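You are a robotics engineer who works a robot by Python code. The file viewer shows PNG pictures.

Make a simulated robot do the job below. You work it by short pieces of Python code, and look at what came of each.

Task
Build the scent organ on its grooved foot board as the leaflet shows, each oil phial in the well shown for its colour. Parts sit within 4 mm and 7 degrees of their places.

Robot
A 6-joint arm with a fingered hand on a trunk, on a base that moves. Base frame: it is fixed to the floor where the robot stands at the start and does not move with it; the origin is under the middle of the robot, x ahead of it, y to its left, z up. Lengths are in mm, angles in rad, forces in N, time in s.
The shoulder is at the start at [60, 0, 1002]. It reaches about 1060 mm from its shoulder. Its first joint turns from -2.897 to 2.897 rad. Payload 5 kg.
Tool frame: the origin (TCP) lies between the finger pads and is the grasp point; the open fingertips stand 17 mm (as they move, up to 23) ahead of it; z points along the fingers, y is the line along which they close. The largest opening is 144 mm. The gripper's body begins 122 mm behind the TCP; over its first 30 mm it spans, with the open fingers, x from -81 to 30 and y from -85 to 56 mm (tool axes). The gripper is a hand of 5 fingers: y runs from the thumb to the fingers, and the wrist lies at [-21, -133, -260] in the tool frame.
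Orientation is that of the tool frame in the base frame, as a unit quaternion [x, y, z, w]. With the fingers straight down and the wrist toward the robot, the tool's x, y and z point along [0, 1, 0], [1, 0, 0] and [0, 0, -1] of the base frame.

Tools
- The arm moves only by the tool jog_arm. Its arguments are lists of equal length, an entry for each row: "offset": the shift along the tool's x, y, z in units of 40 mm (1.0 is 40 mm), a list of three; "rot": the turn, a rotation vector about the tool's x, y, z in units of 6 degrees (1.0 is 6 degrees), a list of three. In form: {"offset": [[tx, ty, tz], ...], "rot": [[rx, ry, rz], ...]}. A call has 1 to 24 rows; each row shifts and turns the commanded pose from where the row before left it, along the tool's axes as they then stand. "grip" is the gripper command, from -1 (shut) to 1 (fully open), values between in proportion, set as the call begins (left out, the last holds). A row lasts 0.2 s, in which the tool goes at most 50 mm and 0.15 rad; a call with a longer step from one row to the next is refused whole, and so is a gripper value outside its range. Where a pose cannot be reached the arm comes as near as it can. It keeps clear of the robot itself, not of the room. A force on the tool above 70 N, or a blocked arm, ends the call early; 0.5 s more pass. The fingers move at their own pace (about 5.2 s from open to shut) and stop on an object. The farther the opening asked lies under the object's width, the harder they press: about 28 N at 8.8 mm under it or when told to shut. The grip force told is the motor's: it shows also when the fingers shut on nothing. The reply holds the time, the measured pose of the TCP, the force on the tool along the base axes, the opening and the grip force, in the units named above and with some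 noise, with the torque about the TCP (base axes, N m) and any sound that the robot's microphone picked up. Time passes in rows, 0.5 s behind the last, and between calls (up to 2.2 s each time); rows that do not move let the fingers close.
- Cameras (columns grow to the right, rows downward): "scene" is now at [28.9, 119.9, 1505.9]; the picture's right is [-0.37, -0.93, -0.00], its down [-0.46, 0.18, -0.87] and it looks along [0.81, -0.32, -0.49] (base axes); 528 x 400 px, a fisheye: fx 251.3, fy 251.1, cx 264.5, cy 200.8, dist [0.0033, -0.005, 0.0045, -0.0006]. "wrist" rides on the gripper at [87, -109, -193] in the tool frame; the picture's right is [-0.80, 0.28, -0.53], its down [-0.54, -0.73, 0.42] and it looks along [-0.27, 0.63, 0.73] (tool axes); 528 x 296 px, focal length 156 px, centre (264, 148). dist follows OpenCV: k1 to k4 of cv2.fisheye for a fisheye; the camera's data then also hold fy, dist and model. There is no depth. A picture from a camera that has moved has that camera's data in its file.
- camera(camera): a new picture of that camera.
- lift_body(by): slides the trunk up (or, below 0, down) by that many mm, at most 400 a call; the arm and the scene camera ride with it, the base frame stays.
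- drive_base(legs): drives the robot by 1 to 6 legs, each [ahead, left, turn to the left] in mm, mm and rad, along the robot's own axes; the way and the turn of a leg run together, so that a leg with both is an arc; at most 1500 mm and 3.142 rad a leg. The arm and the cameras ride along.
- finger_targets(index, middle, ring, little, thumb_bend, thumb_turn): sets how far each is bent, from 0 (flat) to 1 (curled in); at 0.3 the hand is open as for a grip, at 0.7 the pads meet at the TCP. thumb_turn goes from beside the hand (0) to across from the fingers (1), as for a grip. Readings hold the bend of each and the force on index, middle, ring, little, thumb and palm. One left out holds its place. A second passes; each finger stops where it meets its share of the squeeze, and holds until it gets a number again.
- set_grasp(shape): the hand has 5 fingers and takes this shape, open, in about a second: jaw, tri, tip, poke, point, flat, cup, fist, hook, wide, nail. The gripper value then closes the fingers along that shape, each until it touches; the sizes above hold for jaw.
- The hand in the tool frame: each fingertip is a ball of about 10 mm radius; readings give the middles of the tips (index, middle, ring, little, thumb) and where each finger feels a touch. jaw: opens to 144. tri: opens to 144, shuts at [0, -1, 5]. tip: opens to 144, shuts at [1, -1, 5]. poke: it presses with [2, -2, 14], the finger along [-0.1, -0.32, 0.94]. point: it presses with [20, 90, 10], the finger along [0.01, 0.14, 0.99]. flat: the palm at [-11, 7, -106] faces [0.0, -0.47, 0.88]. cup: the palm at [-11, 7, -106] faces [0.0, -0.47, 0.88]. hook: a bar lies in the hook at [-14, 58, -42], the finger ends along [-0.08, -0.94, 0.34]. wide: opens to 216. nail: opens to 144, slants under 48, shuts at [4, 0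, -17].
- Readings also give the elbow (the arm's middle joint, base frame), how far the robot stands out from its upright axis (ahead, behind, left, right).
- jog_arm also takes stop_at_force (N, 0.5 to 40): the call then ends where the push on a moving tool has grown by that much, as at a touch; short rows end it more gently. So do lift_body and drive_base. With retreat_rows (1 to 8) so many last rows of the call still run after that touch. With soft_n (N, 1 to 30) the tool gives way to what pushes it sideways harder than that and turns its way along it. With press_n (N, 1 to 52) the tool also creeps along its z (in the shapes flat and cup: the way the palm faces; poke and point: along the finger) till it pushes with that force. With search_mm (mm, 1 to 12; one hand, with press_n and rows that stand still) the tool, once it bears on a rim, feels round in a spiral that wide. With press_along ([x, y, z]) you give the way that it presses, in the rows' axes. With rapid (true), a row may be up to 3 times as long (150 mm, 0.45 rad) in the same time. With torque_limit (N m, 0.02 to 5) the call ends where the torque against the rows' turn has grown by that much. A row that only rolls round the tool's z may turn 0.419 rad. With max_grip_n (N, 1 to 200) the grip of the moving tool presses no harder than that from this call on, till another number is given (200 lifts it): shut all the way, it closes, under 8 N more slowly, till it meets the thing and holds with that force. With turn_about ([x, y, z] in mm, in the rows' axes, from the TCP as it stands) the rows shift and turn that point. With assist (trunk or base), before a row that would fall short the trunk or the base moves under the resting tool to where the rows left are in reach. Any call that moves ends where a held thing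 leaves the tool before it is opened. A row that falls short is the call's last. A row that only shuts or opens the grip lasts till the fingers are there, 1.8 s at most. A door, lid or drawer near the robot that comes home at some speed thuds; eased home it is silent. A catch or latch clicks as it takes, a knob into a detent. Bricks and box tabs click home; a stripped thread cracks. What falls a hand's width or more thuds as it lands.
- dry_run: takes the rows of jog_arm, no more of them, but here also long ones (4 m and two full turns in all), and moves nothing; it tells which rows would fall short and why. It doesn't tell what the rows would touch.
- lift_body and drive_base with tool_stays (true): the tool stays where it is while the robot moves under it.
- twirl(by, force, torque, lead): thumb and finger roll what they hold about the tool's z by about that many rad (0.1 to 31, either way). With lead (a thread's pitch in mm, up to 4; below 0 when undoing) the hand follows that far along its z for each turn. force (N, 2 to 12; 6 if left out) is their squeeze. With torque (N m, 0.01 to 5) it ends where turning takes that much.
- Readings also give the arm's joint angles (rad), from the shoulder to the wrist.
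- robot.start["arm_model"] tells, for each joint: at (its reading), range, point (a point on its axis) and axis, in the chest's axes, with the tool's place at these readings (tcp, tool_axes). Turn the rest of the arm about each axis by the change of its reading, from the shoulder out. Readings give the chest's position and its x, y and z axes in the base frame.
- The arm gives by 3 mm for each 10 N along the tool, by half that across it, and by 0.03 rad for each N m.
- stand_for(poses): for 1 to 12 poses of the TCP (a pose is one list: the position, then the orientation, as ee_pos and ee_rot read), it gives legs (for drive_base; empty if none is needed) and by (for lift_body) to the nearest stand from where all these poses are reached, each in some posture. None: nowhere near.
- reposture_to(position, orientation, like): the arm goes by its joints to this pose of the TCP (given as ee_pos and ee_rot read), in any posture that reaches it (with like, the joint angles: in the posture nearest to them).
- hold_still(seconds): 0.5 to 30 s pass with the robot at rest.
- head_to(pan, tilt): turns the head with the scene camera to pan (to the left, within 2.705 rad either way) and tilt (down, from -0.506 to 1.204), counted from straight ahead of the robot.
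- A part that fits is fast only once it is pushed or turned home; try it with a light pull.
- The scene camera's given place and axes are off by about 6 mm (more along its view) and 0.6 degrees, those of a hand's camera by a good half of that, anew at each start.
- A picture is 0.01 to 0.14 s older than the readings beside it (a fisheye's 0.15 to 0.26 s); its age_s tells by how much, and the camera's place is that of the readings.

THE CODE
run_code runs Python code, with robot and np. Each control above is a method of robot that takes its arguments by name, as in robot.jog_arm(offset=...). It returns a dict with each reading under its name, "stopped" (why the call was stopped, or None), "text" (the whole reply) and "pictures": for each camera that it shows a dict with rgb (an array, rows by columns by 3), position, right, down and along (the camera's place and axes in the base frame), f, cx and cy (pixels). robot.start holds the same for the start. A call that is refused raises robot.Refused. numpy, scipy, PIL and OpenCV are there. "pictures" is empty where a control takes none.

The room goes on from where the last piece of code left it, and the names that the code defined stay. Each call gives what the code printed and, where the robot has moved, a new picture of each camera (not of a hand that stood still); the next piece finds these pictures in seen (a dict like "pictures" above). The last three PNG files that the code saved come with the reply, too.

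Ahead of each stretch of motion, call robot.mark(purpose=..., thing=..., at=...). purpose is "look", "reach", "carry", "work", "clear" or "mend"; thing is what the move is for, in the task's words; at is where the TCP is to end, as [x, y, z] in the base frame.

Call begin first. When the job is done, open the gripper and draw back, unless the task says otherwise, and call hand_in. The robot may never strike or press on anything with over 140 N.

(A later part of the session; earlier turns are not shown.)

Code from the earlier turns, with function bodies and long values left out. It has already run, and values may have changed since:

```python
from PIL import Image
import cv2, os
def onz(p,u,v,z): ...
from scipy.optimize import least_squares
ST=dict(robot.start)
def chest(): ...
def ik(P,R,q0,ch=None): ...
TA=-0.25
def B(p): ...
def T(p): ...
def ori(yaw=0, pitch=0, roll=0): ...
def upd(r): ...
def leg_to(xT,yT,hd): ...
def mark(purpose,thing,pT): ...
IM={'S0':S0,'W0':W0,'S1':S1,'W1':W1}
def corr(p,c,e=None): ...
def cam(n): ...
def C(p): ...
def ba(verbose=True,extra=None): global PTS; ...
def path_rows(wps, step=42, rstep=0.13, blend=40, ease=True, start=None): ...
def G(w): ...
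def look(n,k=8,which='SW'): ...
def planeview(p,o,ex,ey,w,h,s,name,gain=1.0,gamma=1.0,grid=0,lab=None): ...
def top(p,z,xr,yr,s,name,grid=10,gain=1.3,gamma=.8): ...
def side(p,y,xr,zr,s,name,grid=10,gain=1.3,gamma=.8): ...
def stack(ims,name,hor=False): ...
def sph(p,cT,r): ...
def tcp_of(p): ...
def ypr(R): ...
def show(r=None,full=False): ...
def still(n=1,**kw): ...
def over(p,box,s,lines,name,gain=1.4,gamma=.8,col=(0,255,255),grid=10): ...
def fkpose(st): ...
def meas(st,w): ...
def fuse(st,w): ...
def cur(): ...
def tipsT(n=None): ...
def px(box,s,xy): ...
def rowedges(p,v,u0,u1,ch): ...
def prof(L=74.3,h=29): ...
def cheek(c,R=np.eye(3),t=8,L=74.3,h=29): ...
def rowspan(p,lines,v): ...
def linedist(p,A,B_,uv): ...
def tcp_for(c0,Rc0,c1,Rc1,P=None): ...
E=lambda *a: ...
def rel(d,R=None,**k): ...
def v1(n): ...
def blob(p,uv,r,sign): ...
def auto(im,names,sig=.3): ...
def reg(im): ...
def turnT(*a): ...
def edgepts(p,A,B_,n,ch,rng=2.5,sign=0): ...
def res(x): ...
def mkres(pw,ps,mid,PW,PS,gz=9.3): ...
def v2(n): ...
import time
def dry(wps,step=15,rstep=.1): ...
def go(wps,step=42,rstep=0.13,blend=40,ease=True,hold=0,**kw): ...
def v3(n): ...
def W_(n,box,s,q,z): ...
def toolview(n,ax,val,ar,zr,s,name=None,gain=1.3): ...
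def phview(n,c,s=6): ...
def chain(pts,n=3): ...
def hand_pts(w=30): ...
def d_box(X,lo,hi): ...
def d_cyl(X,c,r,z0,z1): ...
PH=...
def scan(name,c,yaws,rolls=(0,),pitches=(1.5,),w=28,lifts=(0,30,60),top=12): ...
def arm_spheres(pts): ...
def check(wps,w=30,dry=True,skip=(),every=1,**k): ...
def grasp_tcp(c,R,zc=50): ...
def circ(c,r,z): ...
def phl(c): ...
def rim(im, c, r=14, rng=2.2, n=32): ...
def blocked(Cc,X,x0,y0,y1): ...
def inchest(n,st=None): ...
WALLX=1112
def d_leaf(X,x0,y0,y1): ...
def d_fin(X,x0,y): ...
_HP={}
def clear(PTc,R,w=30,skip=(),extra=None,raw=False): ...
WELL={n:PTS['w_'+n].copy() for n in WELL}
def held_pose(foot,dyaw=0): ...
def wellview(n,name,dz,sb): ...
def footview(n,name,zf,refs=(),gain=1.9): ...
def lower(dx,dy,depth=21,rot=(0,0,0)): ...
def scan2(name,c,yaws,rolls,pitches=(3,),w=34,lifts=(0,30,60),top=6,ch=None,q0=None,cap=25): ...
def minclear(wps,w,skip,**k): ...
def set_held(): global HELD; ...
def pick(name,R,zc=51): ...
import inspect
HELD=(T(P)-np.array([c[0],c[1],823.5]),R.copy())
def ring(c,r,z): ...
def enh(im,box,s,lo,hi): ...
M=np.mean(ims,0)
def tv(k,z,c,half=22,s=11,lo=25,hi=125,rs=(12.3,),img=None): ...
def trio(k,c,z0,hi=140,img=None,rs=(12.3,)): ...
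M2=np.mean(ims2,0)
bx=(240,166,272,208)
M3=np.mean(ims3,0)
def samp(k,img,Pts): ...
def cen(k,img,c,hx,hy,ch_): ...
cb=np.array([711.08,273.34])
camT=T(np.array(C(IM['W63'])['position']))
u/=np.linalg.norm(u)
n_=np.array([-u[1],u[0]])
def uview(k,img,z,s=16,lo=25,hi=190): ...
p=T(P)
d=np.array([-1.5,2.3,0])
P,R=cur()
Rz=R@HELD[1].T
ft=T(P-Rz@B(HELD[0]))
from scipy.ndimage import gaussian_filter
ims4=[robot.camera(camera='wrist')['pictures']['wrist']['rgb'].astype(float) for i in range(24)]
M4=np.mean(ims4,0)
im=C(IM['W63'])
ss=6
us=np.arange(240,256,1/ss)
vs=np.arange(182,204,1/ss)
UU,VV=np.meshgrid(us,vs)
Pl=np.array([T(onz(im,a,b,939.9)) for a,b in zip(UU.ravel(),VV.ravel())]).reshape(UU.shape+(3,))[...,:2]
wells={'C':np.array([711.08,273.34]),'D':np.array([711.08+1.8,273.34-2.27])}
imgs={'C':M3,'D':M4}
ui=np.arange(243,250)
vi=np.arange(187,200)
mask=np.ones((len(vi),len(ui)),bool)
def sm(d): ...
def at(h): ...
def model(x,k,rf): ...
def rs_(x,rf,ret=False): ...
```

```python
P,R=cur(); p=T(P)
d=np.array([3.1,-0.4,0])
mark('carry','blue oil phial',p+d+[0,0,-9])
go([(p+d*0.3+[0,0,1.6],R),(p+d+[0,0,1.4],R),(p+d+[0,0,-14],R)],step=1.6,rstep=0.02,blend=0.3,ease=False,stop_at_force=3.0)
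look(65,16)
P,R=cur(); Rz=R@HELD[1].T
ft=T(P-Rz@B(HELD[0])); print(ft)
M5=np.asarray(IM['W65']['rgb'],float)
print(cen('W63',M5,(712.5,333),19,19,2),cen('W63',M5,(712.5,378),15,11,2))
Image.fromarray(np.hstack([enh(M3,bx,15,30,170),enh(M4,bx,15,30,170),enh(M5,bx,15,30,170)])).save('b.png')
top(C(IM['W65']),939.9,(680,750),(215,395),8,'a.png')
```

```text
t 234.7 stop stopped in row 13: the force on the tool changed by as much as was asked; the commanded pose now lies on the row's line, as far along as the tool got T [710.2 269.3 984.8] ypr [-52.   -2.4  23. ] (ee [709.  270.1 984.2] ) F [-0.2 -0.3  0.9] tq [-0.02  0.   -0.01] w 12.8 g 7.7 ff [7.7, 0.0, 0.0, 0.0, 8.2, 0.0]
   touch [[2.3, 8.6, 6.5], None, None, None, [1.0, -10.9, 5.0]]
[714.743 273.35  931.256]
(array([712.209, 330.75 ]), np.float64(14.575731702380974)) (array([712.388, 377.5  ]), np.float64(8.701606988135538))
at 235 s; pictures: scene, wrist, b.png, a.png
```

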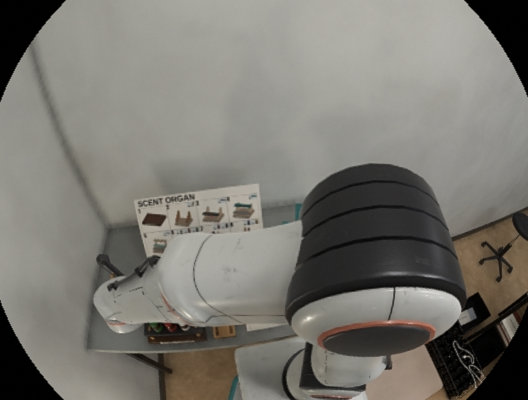

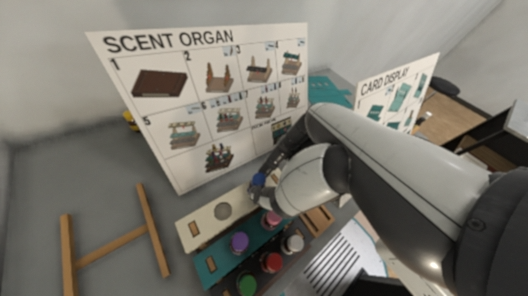

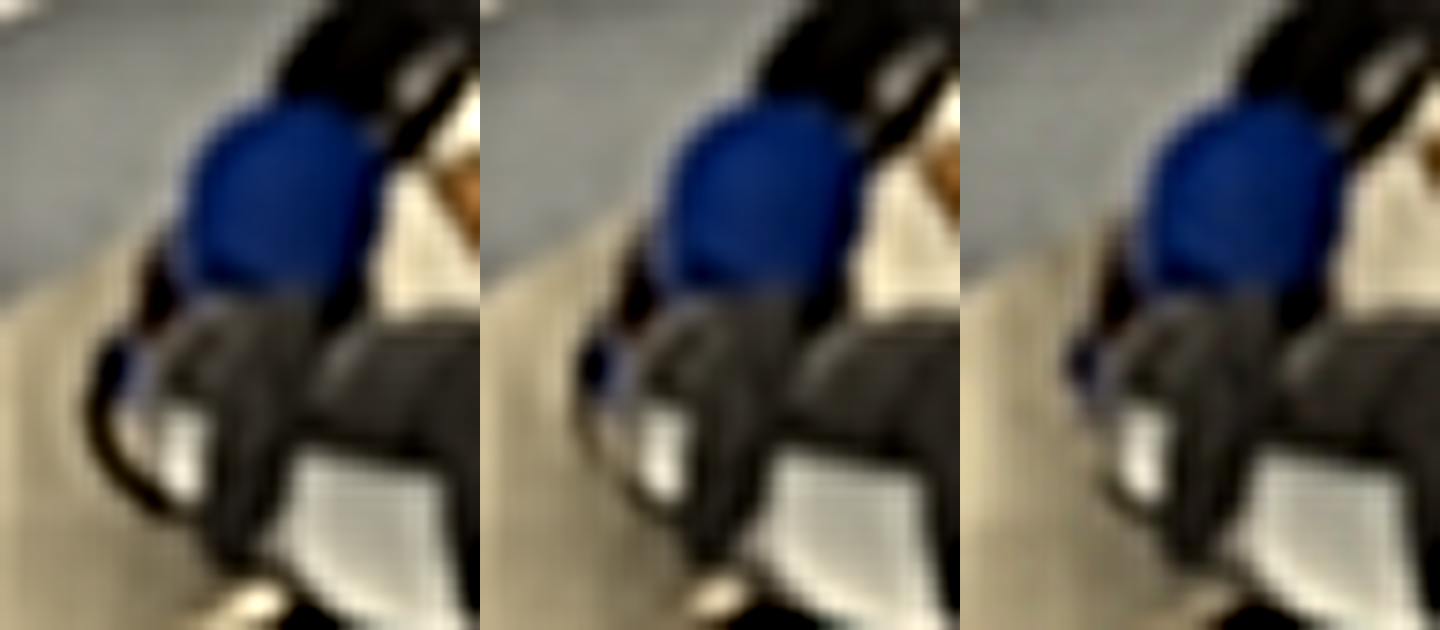

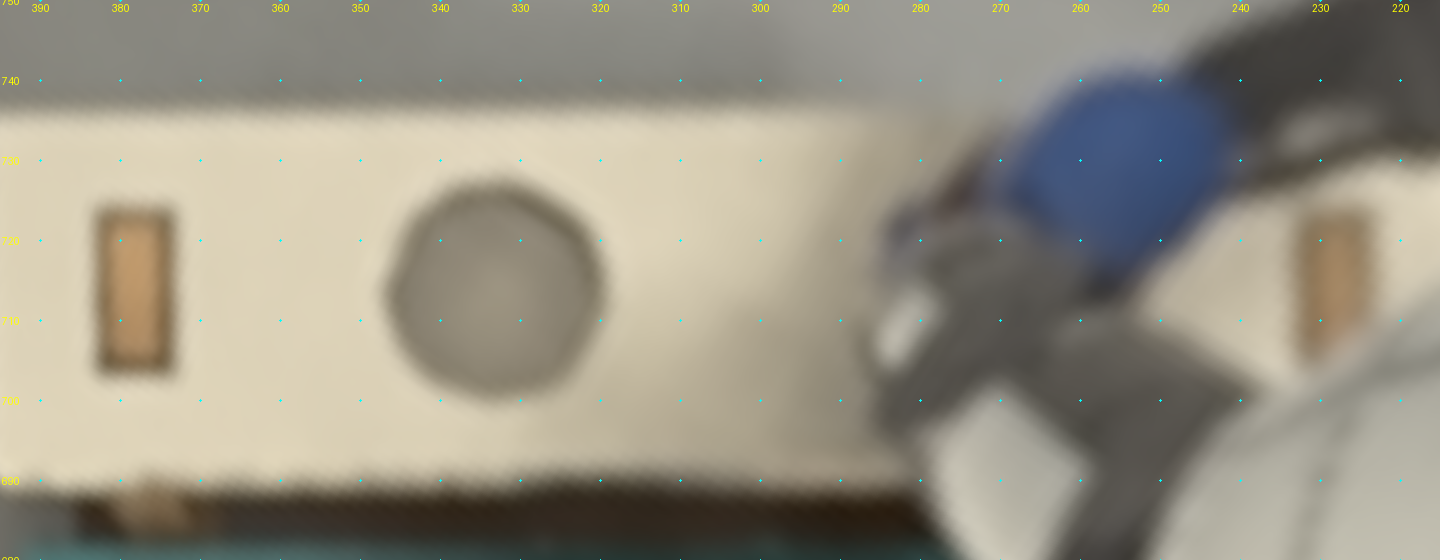

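```python
PH['blue']=(714.0,273.8,930.8)
c0,C0=chest(); print(T(c0))
def chat(x,y,z=None): return (B([x,y,T(c0)[2] if z is None else z]),C0)
import itertools
qs=np.array([-0.43,0.76,0,1.5,-1.21,1.16,1.94])
res_=[]
for y,ro,pi in itertools.product(range(-110,-39,10),(-10,-5,0,5,10,15),(3,)):
    R=ori(y,pi,ro); P=grasp_tcp(PH['yellow'],R,51)
    m=min(min(clear(P+[0,0,dz],R,35,skip=('yellow',)).items(),key=lambda kv:kv[1])[::-1] for dz in (0,30,60,100))
    res_.append((m,y,ro,pi))
res_.sort(reverse=True)
for m,y,ro,pi in res_[:10]:
    R=ori(y,pi,ro); P=grasp_tcp(PH['yellow'],R,51)
    print(m,y,ro,pi)
    for by in (-66,80,180,280):
        q,e,pts=ik(B(P),R,qs,chat(332,by))
        print('    ',by,np.round(q,2),round(e,1),min(clear(P,R,35,skip=('yellow',),extra=arm_spheres(pts)).items(),key=lambda kv:kv[1]))
```

```text
[ 333.235  -64.976 1126.2  ]
(5, 'back') -60 0 3
     -66 [-0.8   1.45  0.    0.21 -1.26  1.86  1.28] 37.0 ('back', 5)
     80 [-0.66  1.14  0.    0.79 -1.2   1.66  1.41] 0.0 ('back', 5)
     180 [-0.54  0.92  0.    1.19 -1.16  1.4   1.56] 0.0 ('back', 5)
     280 [-0.41  0.79  0.    1.42 -1.17  1.21  1.62] 0.0 ('back', 5)
(1, 'scent') -60 5 3
     -66 [-0.8   1.46  0.    0.21 -1.27  1.83  1.34] 24.6 ('back', 10)
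     80 [-0.66  1.04  0.    0.97 -1.18  1.5   1.6 ] 0.0 ('back', 10)
     180 [-0.54  0.86  0.    1.31 -1.17  1.27  1.72] 0.0 ('back', 10)
     280 [-0.4   0.74  0.    1.52 -1.2   1.09  1.77] 0.0 ('back', 10)
(1, 'scent') -70 5 3
     -66 [-0.8   1.46  0.    0.21 -1.28  1.9   1.45] 39.5 ('back', 3)
     80 [-0.67  1.16  0.    0.76 -1.22  1.73  1.56] 0.0 ('back', 3)
     180 [-0.55  0.94  0.    1.17 -1.17  1.46  1.72] 0.0 ('back', 3)
     280 [-0.42  0.8   0.    1.41 -1.17  1.27  1.78] 0.0 ('back', 3)
(0, 'back') -50 0 3
     -66 [-0.8   1.45  0.    0.21 -1.25  1.79  1.17] 22.5 ('back', 0)
     80 [-0.66  1.03  0.    0.99 -1.17  1.43  1.44] 0.0 ('back', 0)
     180 [-0.53  0.85  0.    1.32 -1.17  1.21  1.55] 0.0 ('back', 0)
     280 [-0.39  0.73  0.    1.53 -1.19  1.04  1.6 ] 0.0 ('back', 0)
(-3, 'scent') -50 5 3
     -66 [-0.8   1.46  0.    0.21 -1.25  1.76  1.23] 9.6 ('back', 3)
     80 [-0.65  0.95  0.    1.14 -1.16  1.29  1.61] 0.0 ('back', 3)
     180 [-0.53  0.79  0.    1.43 -1.18  1.09  1.7 ] 0.0 ('back', 3)
     280 [-0.38  0.69  0.    1.62 -1.23  0.92  1.76] 0.0 ('back', 3)
(-3, 'back') -60 -5 3
     -66 [-0.79  1.45  0.    0.21 -1.26  1.88  1.22] 49.7 ('back', -3)
     80 [-0.65  1.28  0.    0.53 -1.28  1.88  1.18] 0.0 ('back', -3)
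     180 [-0.54  1.    0.    1.05 -1.18  1.54  1.4 ] 0.0 ('back', -3)
     280 [-0.41  0.85  0.    1.31 -1.17  1.34  1.47] 0.0 ('back', -3)
(-5, 'back') -40 0 3
     -66 [-0.79  1.45  0.    0.21 -1.23  1.71  1.06] 8.1 ('back', -5)
     80 [-0.65  0.94  0.    1.15 -1.15  1.23  1.44] 0.0 ('back', -5)
     180 [-0.52  0.79  0.    1.43 -1.18  1.03  1.53] 0.0 ('back', -5)
     280 [-0.37  0.68  0.    1.62 -1.22  0.86  1.58] 0.0 ('back', -5)
(-5, 'back') -50 -5 3
     -66 [-0.79  1.45  0.    0.21 -1.26  1.81  1.11] 35.5 ('back', -5)
     80 [-0.66  1.12  0.    0.82 -1.2   1.6   1.26] 0.0 ('back', -5)
     180 [-0.54  0.91  0.    1.2  -1.17  1.35  1.4 ] 0.0 ('back', -5)
     280 [-0.4   0.79  0.    1.43 -1.18  1.16  1.46] 0.0 ('back', -5)
(-8, 'back') -40 -5 3
     -66 [-0.79  1.45  0.    0.21 -1.24  1.74  1.01] 21.1 ('back', -8)
     80 [-0.65  1.02  0.    1.01 -1.16  1.38  1.28] 0.0 ('back', -8)
     180 [-0.53  0.84  0.    1.33 -1.17  1.16  1.39] 0.0 ('back', -8)
     280 [-0.39  0.73  0.    1.54 -1.2   0.98  1.45] 0.0 ('back', -8)
(-9, 'scent') -70 10 3
     -66 [-0.81  1.46  0.    0.21 -1.3   1.88  1.51] 28.1 ('back', 20)
     80 [-0.68  1.07  0.    0.94 -1.2   1.58  1.75] 0.0 ('back', 20)
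     180 [-0.56  0.88  0.    1.29 -1.19  1.34  1.88] 0.0 ('back', 20)
     280 [-0.42  0.75  0.    1.51 -1.21  1.16  1.95] 0.0 ('back', 20)
at 235 s; pictures: none, as the robot has not moved
```

```python
lf=[np.array([[822,393,823.5],[970,393,1088],[970,-27,1088]])]
wl=[np.array([[1112,100,823.5],[1112,655,823.5],[566,655,823.5]])]
over(C(IM['W57']),(215,40,345,150),8,phl(PH['yellow'])+lf+wl,'a.png')
over(C(IM['W60']),(0,30,200,210),6,phl(PH['yellow'])+lf+wl,'b.png')
for (y,pi,ro) in [(-70,3,10),(-65,3,10),(-60,3,10),(-65,3,7),(-65,0,10),(-70,3,15)]:
    R=ori(y,pi,ro); P=grasp_tcp(PH['yellow'],R,51)
    print((y,pi,ro))
    for dy in (0,15,30,50):
        print('   ',dy,[(lambda o:(o['scent'],o['back'],o['wall']))(clear(P+[0,dy,dz],R,35,skip=('yellow',))) for dz in (0,15,32,60,100,150,200,250)])
```

```text
(-70, 3, 10)
    0 [(27, 20, 62), (22, 20, 62), (14, 20, 62), (2, 20, 62), (-9, 20, 62), (13, 20, 62), (33, 20, 62), (77, 20, 62)]
    15 [(35, 20, 47), (28, 20, 47), (21, 20, 47), (11, 20, 47), (-5, 20, 47), (16, 20, 47), (33, 20, 47), (77, 20, 47)]
    30 [(43, 20, 32), (38, 20, 32), (30, 20, 32), (19, 20, 32), (4, 20, 32), (18, 20, 32), (36, 20, 32), (79, 20, 32)]
    50 [(54, 20, 12), (48, 20, 12), (42, 20, 12), (30, 20, 12), (15, 20, 12), (26, 20, 12), (45, 20, 12), (84, 20, 12)]
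(-65, 3, 10)
    0 [(23, 18, 73), (17, 18, 73), (10, 18, 73), (0, 18, 73), (-11, 18, 73), (12, 18, 73), (35, 18, 73), (79, 18, 73)]
    15 [(32, 18, 58), (26, 18, 58), (18, 18, 58), (7, 18, 58), (-5, 18, 58), (18, 18, 58), (35, 18, 58), (79, 18, 58)]
    30 [(40, 18, 43), (34, 18, 43), (28, 18, 43), (17, 18, 43), (3, 18, 43), (21, 18, 43), (37, 18, 43), (79, 18, 43)]
    50 [(53, 18, 23), (47, 18, 23), (40, 18, 23), (30, 18, 23), (14, 18, 23), (27, 18, 23), (44, 18, 23), (84, 18, 23)]
(-60, 3, 10)
    0 [(19, 14, 81), (13, 14, 81), (6, 14, 81), (-4, 14, 81), (-11, 14, 81), (14, 14, 81), (38, 14, 81), (80, 14, 81)]
    15 [(27, 14, 66), (22, 14, 66), (16, 14, 66), (5, 14, 66), (-4, 14, 66), (18, 14, 66), (38, 14, 66), (80, 14, 66)]
    30 [(38, 14, 51), (31, 14, 51), (25, 14, 51), (14, 14, 51), (2, 14, 51), (25, 14, 51), (39, 14, 51), (80, 14, 51)]
    50 [(49, 14, 31), (44, 14, 31), (39, 14, 31), (28, 14, 31), (15, 14, 31), (30, 14, 31), (45, 14, 31), (84, 14, 31)]
(-65, 3, 7)
    0 [(28, 16, 67), (22, 16, 67), (15, 16, 67), (4, 16, 67), (-3, 16, 67), (16, 16, 67), (40, 16, 67), (83, 16, 67)]
    15 [(37, 16, 52), (30, 16, 52), (23, 16, 52), (12, 16, 52), (1, 16, 52), (20, 16, 52), (40, 16, 52), (83, 16, 52)]
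    30 [(44, 16, 37), (38, 16, 37), (32, 16, 37), (21, 16, 37), (9, 16, 37), (24, 16, 37), (41, 16, 37), (84, 16, 37)]
    50 [(57, 16, 17), (50, 16, 17), (44, 16, 17), (34, 16, 17), (18, 16, 17), (32, 16, 17), (49, 16, 17), (88, 16, 17)]
(-65, 0, 10)
    0 [(21, 17, 85), (15, 17, 85), (8, 17, 85), (-3, 17, 85), (-10, 17, 85), (13, 17, 85), (35, 17, 85), (78, 17, 85)]
    15 [(29, 17, 70), (24, 17, 70), (18, 17, 70), (5, 17, 70), (-3, 17, 70), (18, 17, 70), (35, 17, 70), (78, 17, 70)]
    30 [(38, 17, 55), (32, 17, 55), (25, 17, 55), (15, 17, 55), (2, 17, 55), (22, 17, 55), (36, 17, 55), (78, 17, 55)]
    50 [(50, 17, 35), (45, 17, 35), (39, 17, 35), (28, 17, 35), (14, 17, 35), (27, 17, 35), (43, 17, 35), (82, 17, 35)]
(-70, 3, 15)
    0 [(20, 26, 70), (14, 26, 70), (8, 26, 70), (-5, 26, 70), (-15, 26, 70), (9, 26, 70), (26, 26, 70), (70, 26, 70)]
    15 [(29, 26, 55), (22, 26, 55), (15, 26, 55), (6, 26, 55), (-12, 26, 55), (10, 26, 55), (26, 26, 55), (70, 26, 55)]
    30 [(37, 26, 40), (32, 26, 40), (25, 26, 40), (13, 26, 40), (-1, 26, 40), (11, 26, 40), (28, 26, 40), (71, 26, 40)]
    50 [(49, 26, 20), (43, 26, 20), (37, 26, 20), (25, 26, 20), (10, 26, 20), (18, 26, 20), (39, 26, 20), (77, 26, 20)]
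at 235 s; pictures: a.png, b.png
```

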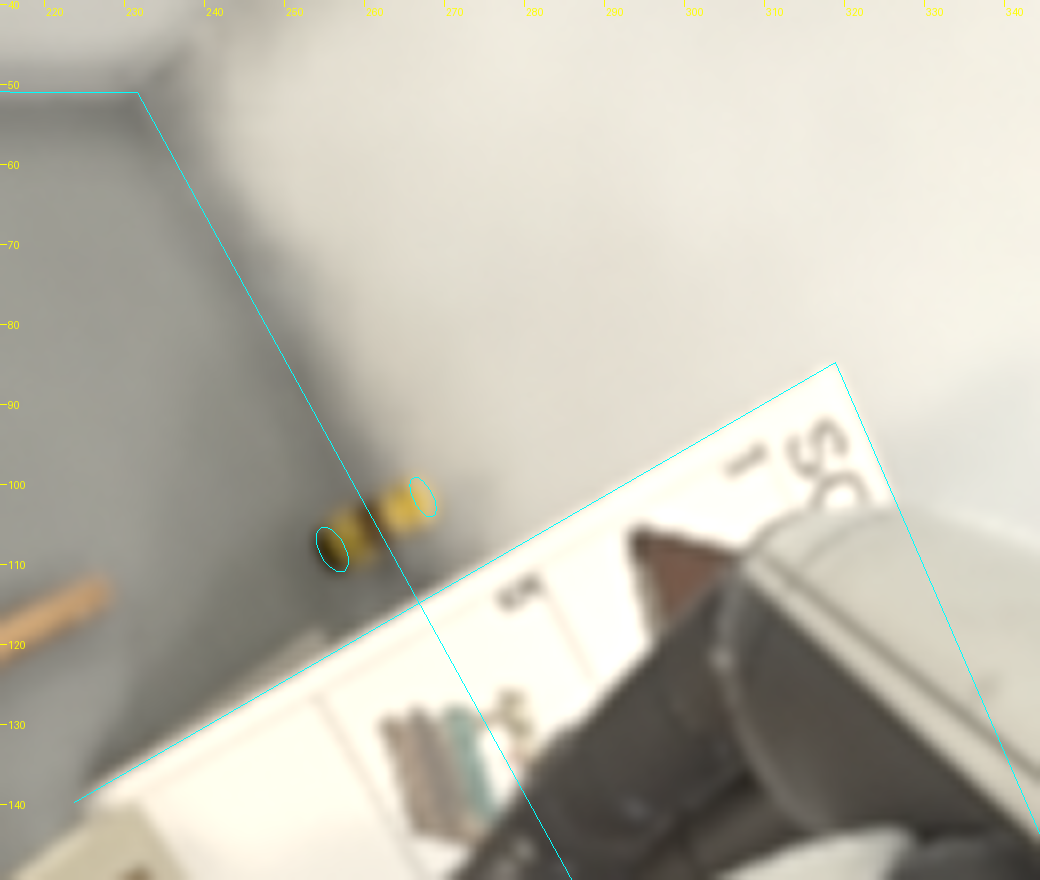

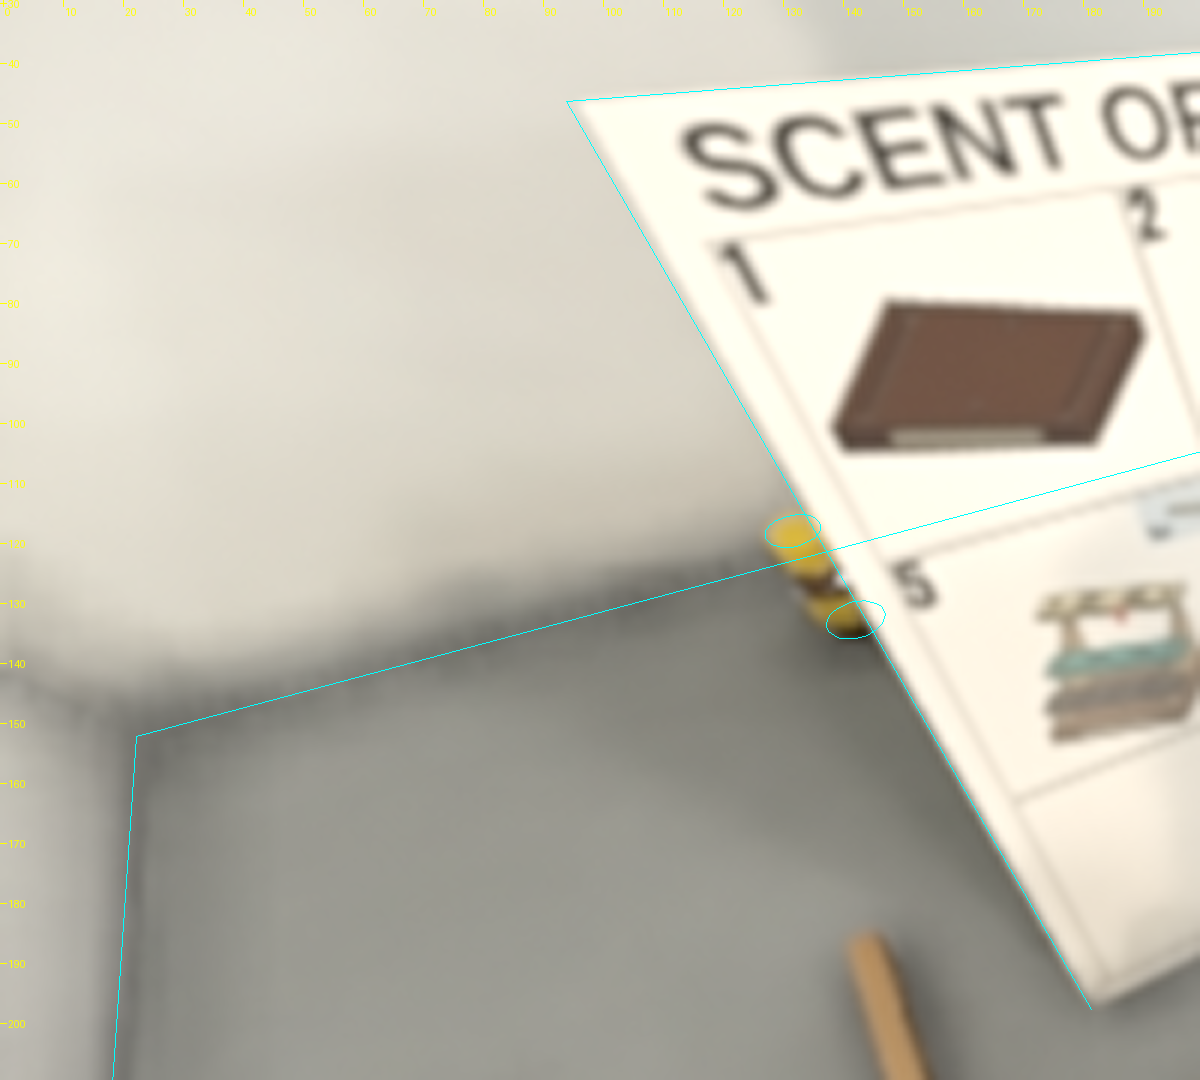

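```python
chY=chat(332,135)
def mc(p,a,skip=('yellow',),arm=False,w=35):
    R=ori(*a); ex=None
    if arm:
        q,e,pts=ik(B(p),R,qs,chY); ex=arm_spheres(pts)
    o=clear(np.array(p,float),R,w,skip=skip,extra=ex,raw=True)
    return o
res_=[]
for y,ro in itertools.product(range(-95,-44,5),(3,6,10,15,20,25,30)):
    a=(y,3,ro); P=grasp_tcp(PH['yellow'],ori(*a),51)
    o=[mc(P+[0,0,dz],a) for dz in (0,26)]
    res_.append((round(min(min(x.values()) for x in o)),a,{k:round(min(x[k] for x in o)) for k in ('scent','back','wall')}))
res_.sort(key=lambda x:-x[0])
for x in res_[:12]: print(x)
for x in (800,860,920,960,1000,1030):
  for z in (920,960,1010,1060):
    best=max(((min(mc((x,y,z),(ya,3,10),()).values()),y,ya) for y in range(410,520,10) for ya in (-75,-70,-60,-50)))
    b70=max(((min(mc((x,y,z),(-72,3,10),()).values()),y) for y in range(410,520,5)))
    print(x,z,np.round(best),np.round(b70))
```

```text
(19, (-95, 3, 25), {'scent': 19, 'back': 22, 'wall': 21})
(18, (-95, 3, 30), {'scent': 18, 'back': 40, 'wall': 20})
(17, (-90, 3, 25), {'scent': 17, 'back': 33, 'wall': 32})
(17, (-70, 3, 10), {'scent': 17, 'back': 20, 'wall': 62})
(16, (-85, 3, 20), {'scent': 16, 'back': 24, 'wall': 42})
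(16, (-80, 3, 15), {'scent': 17, 'back': 16, 'wall': 49})
(15, (-90, 3, 30), {'scent': 15, 'back': 42, 'wall': 33})
(15, (-65, 3, 6), {'scent': 19, 'back': 15, 'wall': 65})
(13, (-90, 3, 20), {'scent': 19, 'back': 13, 'wall': 32})
(13, (-85, 3, 25), {'scent': 13, 'back': 40, 'wall': 44})
(13, (-80, 3, 20), {'scent': 13, 'back': 35, 'wall': 53})
(13, (-75, 3, 15), {'scent': 13, 'back': 27, 'wall': 59})
800 920 [ 24. 480. -50.] [ 20. 455.]
800 960 [ 57. 440. -50.] [ 53. 425.]
800 1010 [ 80. 420. -60.] [ 68. 410.]
800 1060 [ 94. 410. -50.] [ 68. 410.]
860 920 [ 25. 470. -50.] [ 14. 460.]
860 960 [ 32. 470. -50.] [ 23. 455.]
860 1010 [ 42. 460. -50.] [ 39. 435.]
860 1060 [ 63. 410. -75.] [ 61. 415.]
920 920 [ 20. 480. -60.] [ 12. 465.]
920 960 [ 24. 480. -50.] [ 12. 465.]
920 1010 [ 24. 470. -50.] [ 13. 465.]
920 1060 [ 31. 470. -50.] [ 21. 455.]
960 920 [ 10. 490. -60.] [  8. 470.]
960 960 [ 14. 480. -60.] [  9. 465.]
960 1010 [ 20. 480. -60.] [ 13. 465.]
960 1060 [ 32. 470. -50.] [ 13. 465.]
1000 920 [ 12. 490. -50.] [  6. 470.]
1000 960 [ 10. 490. -60.] [  5. 470.]
1000 1010 [ 10. 490. -60.] [  8. 470.]
1000 1060 [ 24. 470. -60.] [ 18. 460.]
1030 920 [ 21. 480. -50.] [ 13. 465.]
1030 960 [ 14. 490. -50.] [  7. 470.]
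1030 1010 [ 14. 490. -50.] [  5. 470.]
1030 1060 [ 24. 480. -50.] [ 18. 460.]
at 235 s; pictures: none, as the robot has not moved
```

```python
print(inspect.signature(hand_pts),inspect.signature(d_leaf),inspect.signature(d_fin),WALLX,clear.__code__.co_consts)
H=_HP[list(_HP.keys())[-1]]; print(list(_HP.keys()))
H=[v for k,v in _HP.items() if 35 in (k if isinstance(k,tuple) else (k,))][-1]
print(np.array(H).shape); print(np.array(H).round(0).astype(int).tolist())
t0=time.time(); 
for i in range(100): mc((1000,470,1000),(-60,3,10))
print((time.time()-t0)/100)
```

```text
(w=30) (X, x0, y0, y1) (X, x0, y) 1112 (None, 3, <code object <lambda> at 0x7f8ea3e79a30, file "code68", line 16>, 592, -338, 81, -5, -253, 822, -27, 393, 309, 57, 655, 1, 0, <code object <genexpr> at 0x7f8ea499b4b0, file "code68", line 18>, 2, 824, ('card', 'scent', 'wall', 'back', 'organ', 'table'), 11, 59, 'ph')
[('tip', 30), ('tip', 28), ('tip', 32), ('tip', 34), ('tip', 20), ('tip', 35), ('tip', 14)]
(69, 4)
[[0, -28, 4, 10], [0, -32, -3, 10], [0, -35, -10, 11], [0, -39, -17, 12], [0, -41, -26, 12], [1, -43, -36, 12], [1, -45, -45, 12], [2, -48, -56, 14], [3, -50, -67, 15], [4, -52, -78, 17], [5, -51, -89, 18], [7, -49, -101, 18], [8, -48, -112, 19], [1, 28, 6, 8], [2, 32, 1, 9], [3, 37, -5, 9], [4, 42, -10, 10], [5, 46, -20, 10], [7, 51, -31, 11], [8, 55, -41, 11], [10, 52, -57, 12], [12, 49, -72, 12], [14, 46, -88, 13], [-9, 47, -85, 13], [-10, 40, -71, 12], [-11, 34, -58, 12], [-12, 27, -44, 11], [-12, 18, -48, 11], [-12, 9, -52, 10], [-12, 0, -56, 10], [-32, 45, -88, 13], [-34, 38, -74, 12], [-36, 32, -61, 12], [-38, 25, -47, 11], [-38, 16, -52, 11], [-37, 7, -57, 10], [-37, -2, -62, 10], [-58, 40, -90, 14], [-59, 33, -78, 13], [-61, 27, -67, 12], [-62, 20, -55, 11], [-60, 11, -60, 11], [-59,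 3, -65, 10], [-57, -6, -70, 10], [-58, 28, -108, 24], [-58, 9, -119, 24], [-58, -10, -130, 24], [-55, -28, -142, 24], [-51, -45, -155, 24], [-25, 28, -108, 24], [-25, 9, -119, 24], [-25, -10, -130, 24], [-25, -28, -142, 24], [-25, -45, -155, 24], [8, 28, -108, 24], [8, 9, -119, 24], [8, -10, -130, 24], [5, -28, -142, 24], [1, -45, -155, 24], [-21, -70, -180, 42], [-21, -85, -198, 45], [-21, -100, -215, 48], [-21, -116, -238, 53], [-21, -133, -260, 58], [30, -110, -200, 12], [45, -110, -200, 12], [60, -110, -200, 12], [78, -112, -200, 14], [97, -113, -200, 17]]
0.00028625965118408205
at 235 s; pictures: none, as the robot has not moved
```

```python
from scipy.optimize import minimize
def pathpts(W,n=8):
    return [W[i]+(W[i+1]-W[i])*t for i in range(len(W)-1) for t in np.linspace(0,1,n,endpoint=False)]+[W[-1]]
def cl(v):
    o=mc(v[:3],v[3:],()); 
    return np.array([o['scent'],o['back'],o['wall'],o['ph']+11,o['table']])
def optp(S,Eg,init):
    def f(x):
        W=[S]+list(x.reshape(-1,6))+[Eg]
        c=np.array([cl(v) for v in pathpts(W,7)])
        ln=sum(np.linalg.norm((W[i+1]-W[i])*[1,1,1,5,5,5]) for i in range(len(W)-1))
        return 3*np.log(np.exp(-c/3).sum())+0.02*ln+0.3*10*np.log(np.exp(-c/10).sum())
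    s=minimize(f,np.array(init,float).ravel(),method='L-BFGS-B',options=dict(maxiter=60,eps=0.05))
    W=[S]+list(s.x.reshape(-1,6))+[Eg]
    return W,np.array([cl(v) for v in pathpts(W,12)]).min(0)
for ag in [(-70,3,10),(-72,2,11),(-67,2,8)]:
    Eg=np.r_[grasp_tcp(PH['yellow'],ori(*ag),51)+[0,3,28],ag]
    S=np.array([800,400,1090,-58,0,15.])
    for init in ([[930,460,1020,-65,-8,10],[1040,460,930,-68,-3,10]],[[1020,450,1100,-60,-8,5],[1055,465,980,-65,-3,7]]):
        W,m=optp(S,Eg,init); print(ag,m.round(1)); print(np.array(W).round(0))
```

```text
(-70, 3, 10) [16.8 20.4 31.6 24.7 68. ]
[[ 800.  400. 1090.  -58.    0.   15.]
 [ 892.  501. 1018.  -64.  -10.   18.]
 [1034.  549.  930.  -66.  -16.   17.]
 [1060.  423.  907.  -70.    3.   10.]]
(-70, 3, 10) [16.8 20.4 31.3 24.7 68. ]
[[ 800.  400. 1090.  -58.    0.   15.]
 [ 890.  499. 1024.  -63.  -10.   18.]
 [1035.  549.  930.  -66.  -16.   17.]
 [1060.  423.  907.  -70.    3.   10.]]
(-72, 2, 11) [16.  18.1 30.8 24.3 68.5]
[[ 800.  400. 1090.  -58.    0.   15.]
 [ 894.  501. 1019.  -63.   -9.   18.]
 [1038.  546.  929.  -66.  -15.   18.]
 [1060.  423.  907.  -72.    2.   11.]]
(-72, 2, 11) [16.  18.1 30.6 24.3 68.5]
[[ 800.  400. 1090.  -58.    0.   15.]
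 [ 894.  500. 1024.  -63.   -9.   18.]
 [1037.  547.  930.  -66.  -15.   18.]
 [1060.  423.  907.  -72.    2.   11.]]
(-67, 2, 8) [17.8 18.  29.4 23.9 68.6]
[[ 800.  400. 1090.  -58.    0.   15.]
 [ 878.  492. 1021.  -64.   -9.   17.]
 [1026.  549.  927.  -67.  -16.   15.]
 [1060.  423.  907.  -67.    2.    8.]]
(-67, 2, 8) [17.8 18.  29.9 24.2 68.6]
[[ 800.  400. 1090.  -58.    0.   15.]
 [ 889.  498. 1022.  -64.  -10.   17.]
 [1027.  550.  930.  -67.  -17.   15.]
 [1060.  423.  907.  -67.    2.    8.]]
at 235 s; pictures: none, as the robot has not moved
```

```python
for y in (-70,-55,-40):
    R=ori(y,3,10); P=grasp_tcp(WELL['yellow']+[0,0,-9],R,51)
    for by in (110,135,160):
        q,e,pts=ik(B(P),R,np.array(ST['joint angles']),chat(332,by)); print(y,by,np.round(q,2),round(e,1))
P,R=cur(); p=T(P)
mark('clear','blue oil phial',p+[0,0,62])
still(1,grip=G(35))
rel([0,0,62],step=25)
look(66)
over(C(IM['W66']),(180,150,320,296),6,phl(PH['blue']),'a.png')
```

```text
-70 110 [-1.01  0.07  0.    2.23 -1.11  1.52  2.19] 0.0
-70 135 [-0.97  0.02  0.    2.29 -1.11  1.49  2.19] 0.0
-70 160 [-0.93 -0.04  0.    2.35 -1.12  1.46  2.18] 0.0
-55 110 [-1.02 -0.04  0.    2.35 -1.16  1.35  2.12] 0.0
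-55 135 [-0.98 -0.09  0.    2.41 -1.17  1.32  2.11] 0.0
-55 160 [-0.94 -0.15  0.    2.47 -1.18  1.3   2.09] 0.0
-40 110 [-1.   -0.15  0.    2.47 -1.22  1.16  2.03] 0.0
-40 135 [-0.95 -0.21  0.    2.53 -1.22  1.13  2.01] 0.0
-40 160 [-0.9  -0.26  0.    2.57 -1.22  1.11  1.96] 2.8
t 237.0 stop  T [710.4 267.7 984.3] ypr [-52.1  -2.4  23. ] (ee [709.4 268.3 984. ] ) F [-0.  -0.2  0. ] tq [ 0.   -0.01  0.02] w 33.4 g 0.0 ff [0.0, 0.0, 0.0, 0.1, 0.0, 0.0]
t 238.1 stop  T [ 711.4  267.5 1045.8] ypr [-52.   -2.5  23. ] (ee [ 709.8  267.9 1046. ] ) F [ 0.3 -0.2  0.4] tq [-0.03  0.    0.03] w 33.4 g 0.0 ff [0.1, 0.0, 0.1, 0.0, 0.0, 0.0]
at 238 s; pictures: scene, wrist, a.png
```

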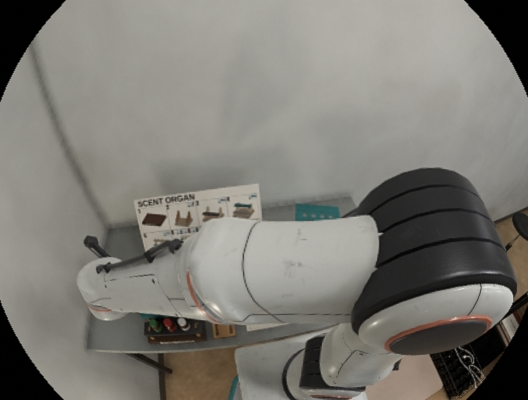

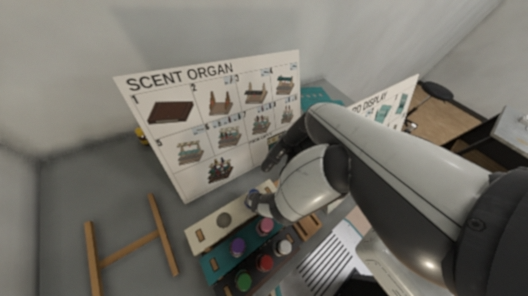

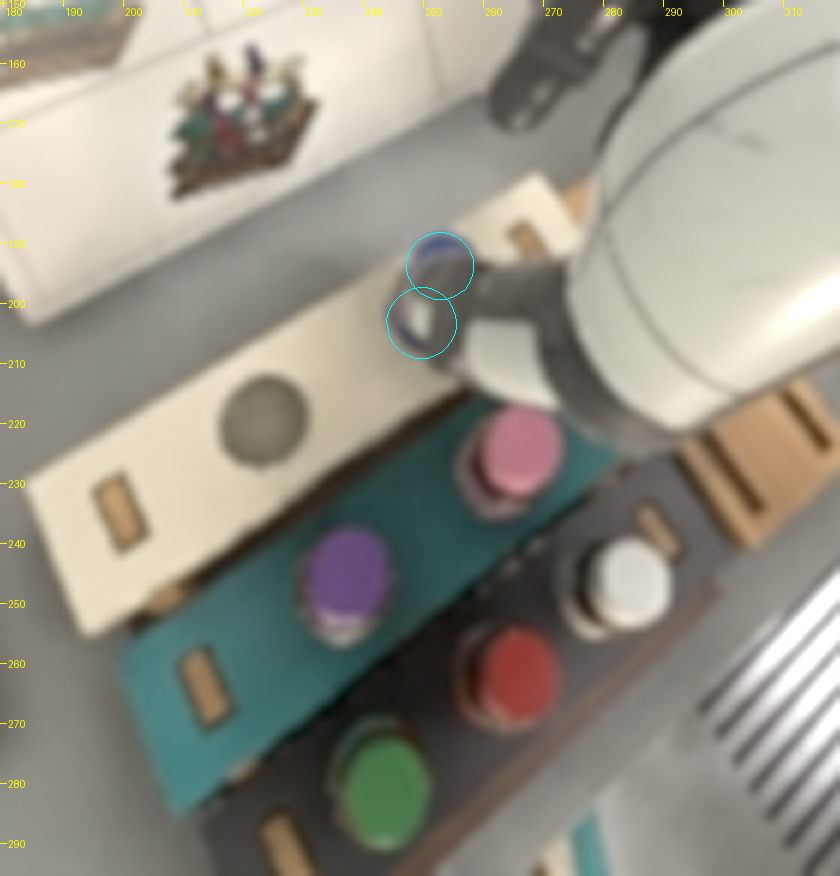

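```python
ag=(-68,3,8.5); Ry=ori(*ag); Py=grasp_tcp(PH['yellow'],Ry,51)
chY=chat(332,130)
W=[np.array([711,462,1046,-52,-2.5,23.]),np.array([885,500,1015,-63,-10,17.]),np.array([1028,546,932,-66,-16,15.]),np.r_[Py+[0,3,28],ag]]
q=np.array(ST['joint angles']); worst=1e9
for v in pathpts(W,4):
    R=ori(*v[3:]); q,e,pts=ik(B(v[:3]),R,q,chY)
    o=clear(v[:3],R,35,extra=arm_spheres(pts)); worst=min(worst,min(o['scent'],o['wall'],o['back'],o['card']),100-100*e)
    print(v.round(0),np.round(q,2),round(e,1),o)
leg=leg_to(332,130,TA); print(leg,worst)
if worst>=14:
    mark('reach','yellow oil phial',Py)
    r=robot.drive_base(legs=[leg]); upd(r); show()
    print(T(chest()[0]),ST['robot x, y, heading'])
    look(67)
    over(C(IM['W67']),(60,40,360,296),4,phl(PH['yellow'])+lf+wl+[ring(WELL['yellow'],14,940)]+phl(PH['green'])+phl(PH['purple']),'a.png')
```

```text
[ 711.  462. 1046.  -52.   -2.   23.] [-1.16 -0.05  0.    2.22 -1.17  1.34  2.26] 0.0 {'card': 285, 'scent': 179, 'wall': 88, 'back': 362, 'organ': 101, 'table': 208, 'ph': 112}
[ 754.  472. 1038.  -55.   -4.   22.] [-1.06  0.05  0.    2.11 -1.13  1.29  2.21] 0.0 {'card': 287, 'scent': 140, 'wall': 79, 'back': 319, 'organ': 103, 'table': 199, 'ph': 118}
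[ 798.  481. 1030.  -58.   -6.   20.] [-0.97  0.16  0.    1.99 -1.07  1.26  2.15] 0.0 {'card': 295, 'scent': 105, 'wall': 70, 'back': 277, 'organ': 110, 'table': 190, 'ph': 135}
[ 842.  490. 1023.  -60.   -8.   18.] [-0.89  0.26  0.    1.85 -1.02  1.26  2.07] 0.0 {'card': 308, 'scent': 73, 'wall': 63, 'back': 234, 'organ': 116, 'table': 182, 'ph': 157}
[ 885.  500. 1015.  -63.  -10.   17.] [-0.82  0.38  0.    1.69 -0.97  1.29  2.  ] 0.0 {'card': 326, 'scent': 47, 'wall': 57, 'back': 192, 'organ': 136, 'table': 173, 'ph': 181}
[921. 512. 994. -64. -12.  16.] [-0.78  0.49  0.    1.58 -0.94  1.26  1.96] 0.0 {'card': 347, 'scent': 44, 'wall': 50, 'back': 156, 'organ': 153, 'table': 151, 'ph': 156}
[956. 523. 974. -64. -13.  16.] [-0.74  0.6   0.    1.45 -0.9   1.26  1.92] 0.0 {'card': 346, 'scent': 37, 'wall': 44, 'back': 121, 'organ': 178, 'table': 130, 'ph': 122}
[992. 534. 953. -65. -14.  16.] [-0.71  0.72  0.    1.29 -0.87  1.27  1.86] 0.0 {'card': 320, 'scent': 35, 'wall': 37, 'back': 85, 'organ': 202, 'table': 109, 'ph': 96}
[1028.  546.  932.  -66.  -16.   15.] [-0.68  0.86  0.    1.11 -0.84  1.3   1.79] 0.0 {'card': 291, 'scent': 56, 'wall': 31, 'back': 48, 'organ': 230, 'table': 87, 'ph': 79}
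[1036.  515.  926.  -66.  -11.   13.] [-0.66  0.87  0.    1.12 -0.92  1.35  1.78] 0.0 {'card': 286, 'scent': 40, 'wall': 39, 'back': 42, 'organ': 231, 'table': 83, 'ph': 54}
[1044.  484.  920.  -67.   -6.   12.] [-0.65  0.88  0.    1.12 -1.01  1.4   1.76] 0.0 {'card': 281, 'scent': 30, 'wall': 46, 'back': 34, 'organ': 232, 'table': 79, 'ph': 32}
[1052.  454.  913.  -68.   -2.   10.] [-0.63  0.9   0.    1.12 -1.1   1.44  1.75] 0.0 {'card': 274, 'scent': 22, 'wall': 53, 'back': 27, 'organ': 233, 'table': 75, 'ph': 16}
[1060.  423.  907.  -68.    3.    8.] [-0.62  0.93  0.    1.11 -1.19  1.49  1.73] 0.0 {'card': 266, 'scent': 18, 'wall': 61, 'back': 20, 'organ': 237, 'table': 68, 'ph': 17}
[-0.29433246175142735, 195.07518392642783, -0.009896389205573786] 18
t 239.9 stop  T [ 712.3  455.  1045.8] ypr [-52.6  -2.4  23. ] (ee [ 711.6  455.3 1044.9] ) F [-0.  -0.2  0. ] tq [-0.01  0.03 -0.02] w 33.2 g 0.1 ff [0.0, 0.0, 0.1, 0.1, 0.1, 0.0]
   touch [[2.3, 8.6, 6.5], None, None, None, [1.0, -10.9, 5.0]]
   out of reach, approached as far as the arm can row 10 (row 10: the arm would meet the robot's body; short by 4.0 mm and 0.0 rad)
[ 330.019  126.274 1126.7  ] [346.7, 39.6, -0.254]
at 240 s; pictures: scene, wrist, a.png
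```

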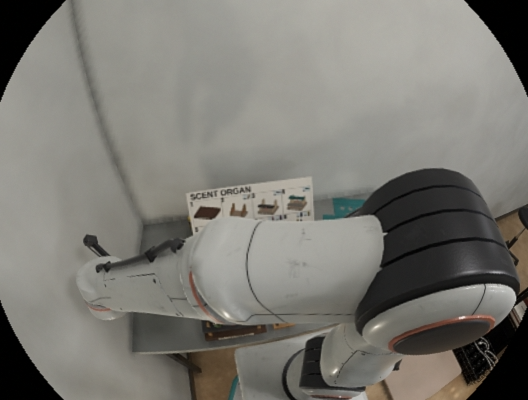

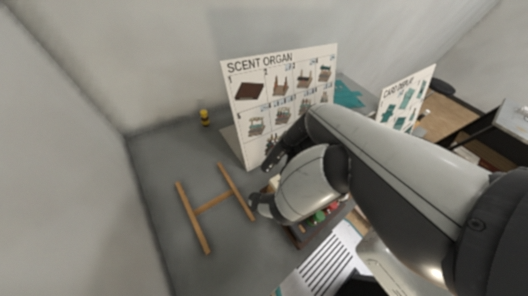

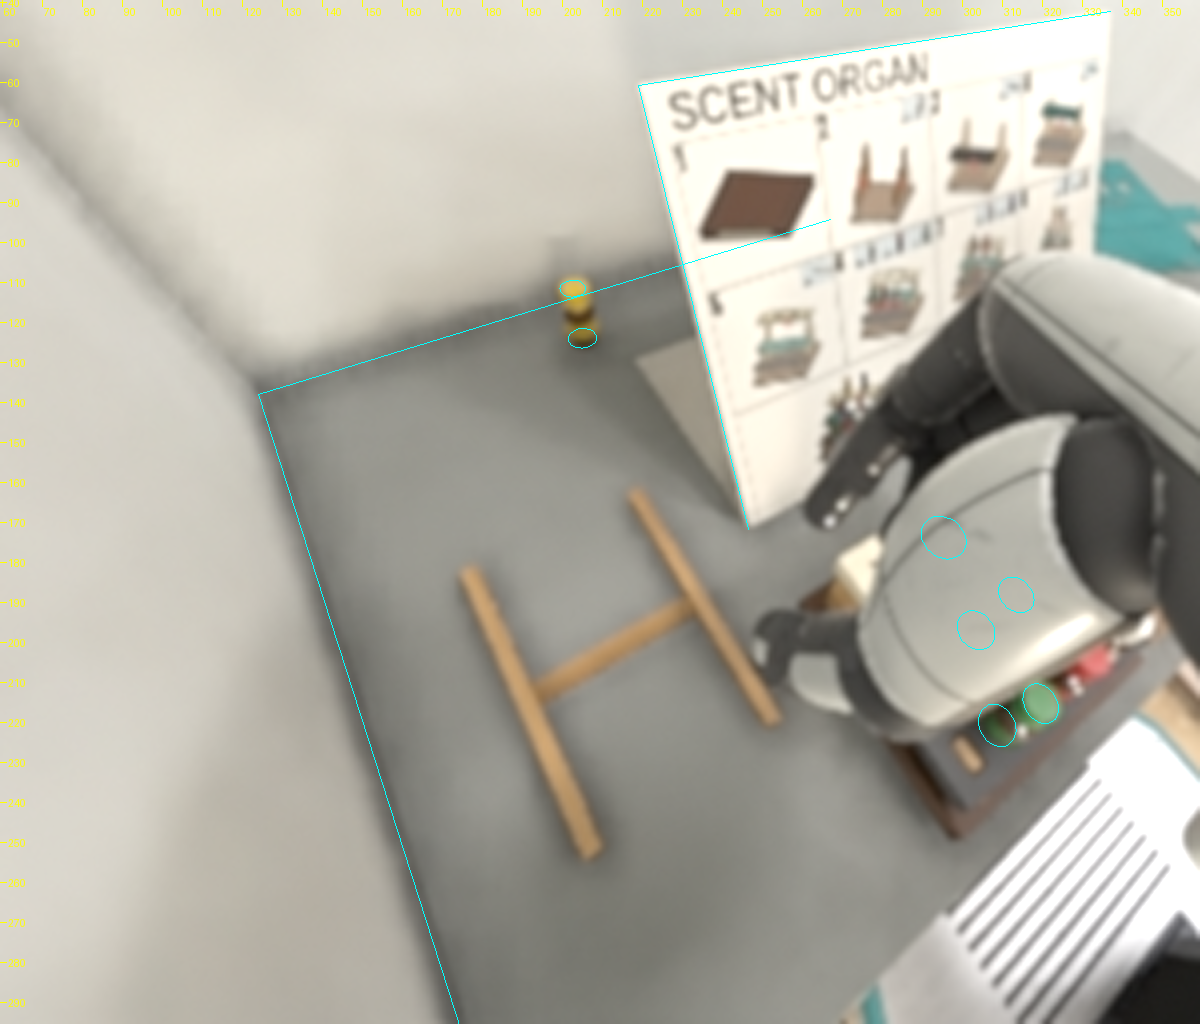

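```python
wp=[((885,500,1015),ori(-63,-10,17)),((1028,546,934),ori(-66,-16,15)),(Py+[-1,6,29],Ry)]
minclear(wp,35,(),blend=40,step=26)
mark('reach','yellow oil phial',Py)
go(wp,step=26,rstep=0.07,blend=40)
look(68)
over(C(IM['W68']),(200,140,300,240),9,phl(PH['yellow']),'a.png')
over(C(IM['S68']),(110,130,260,280),6,phl(PH['yellow'])+lf,'b.png')
```

```text
{'card': 263, 'scent': 18, 'wall': 36, 'back': 21, 'organ': 97, 'table': 69, 'ph': 15}
t 245.0 stop  T [1059.3  425.4  910.5] ypr [-68.1   2.9   8.7] (ee [1058.3  425.8  910.8] ) F [ 0.2 -0.3 -0.2] tq [ 0.02 -0.01  0.03] w 33.2 g 0.1 ff [0.0, 0.0, 0.1, 0.0, 0.0, 0.0]
at 245 s; pictures: scene, wrist, a.png, b.png
```

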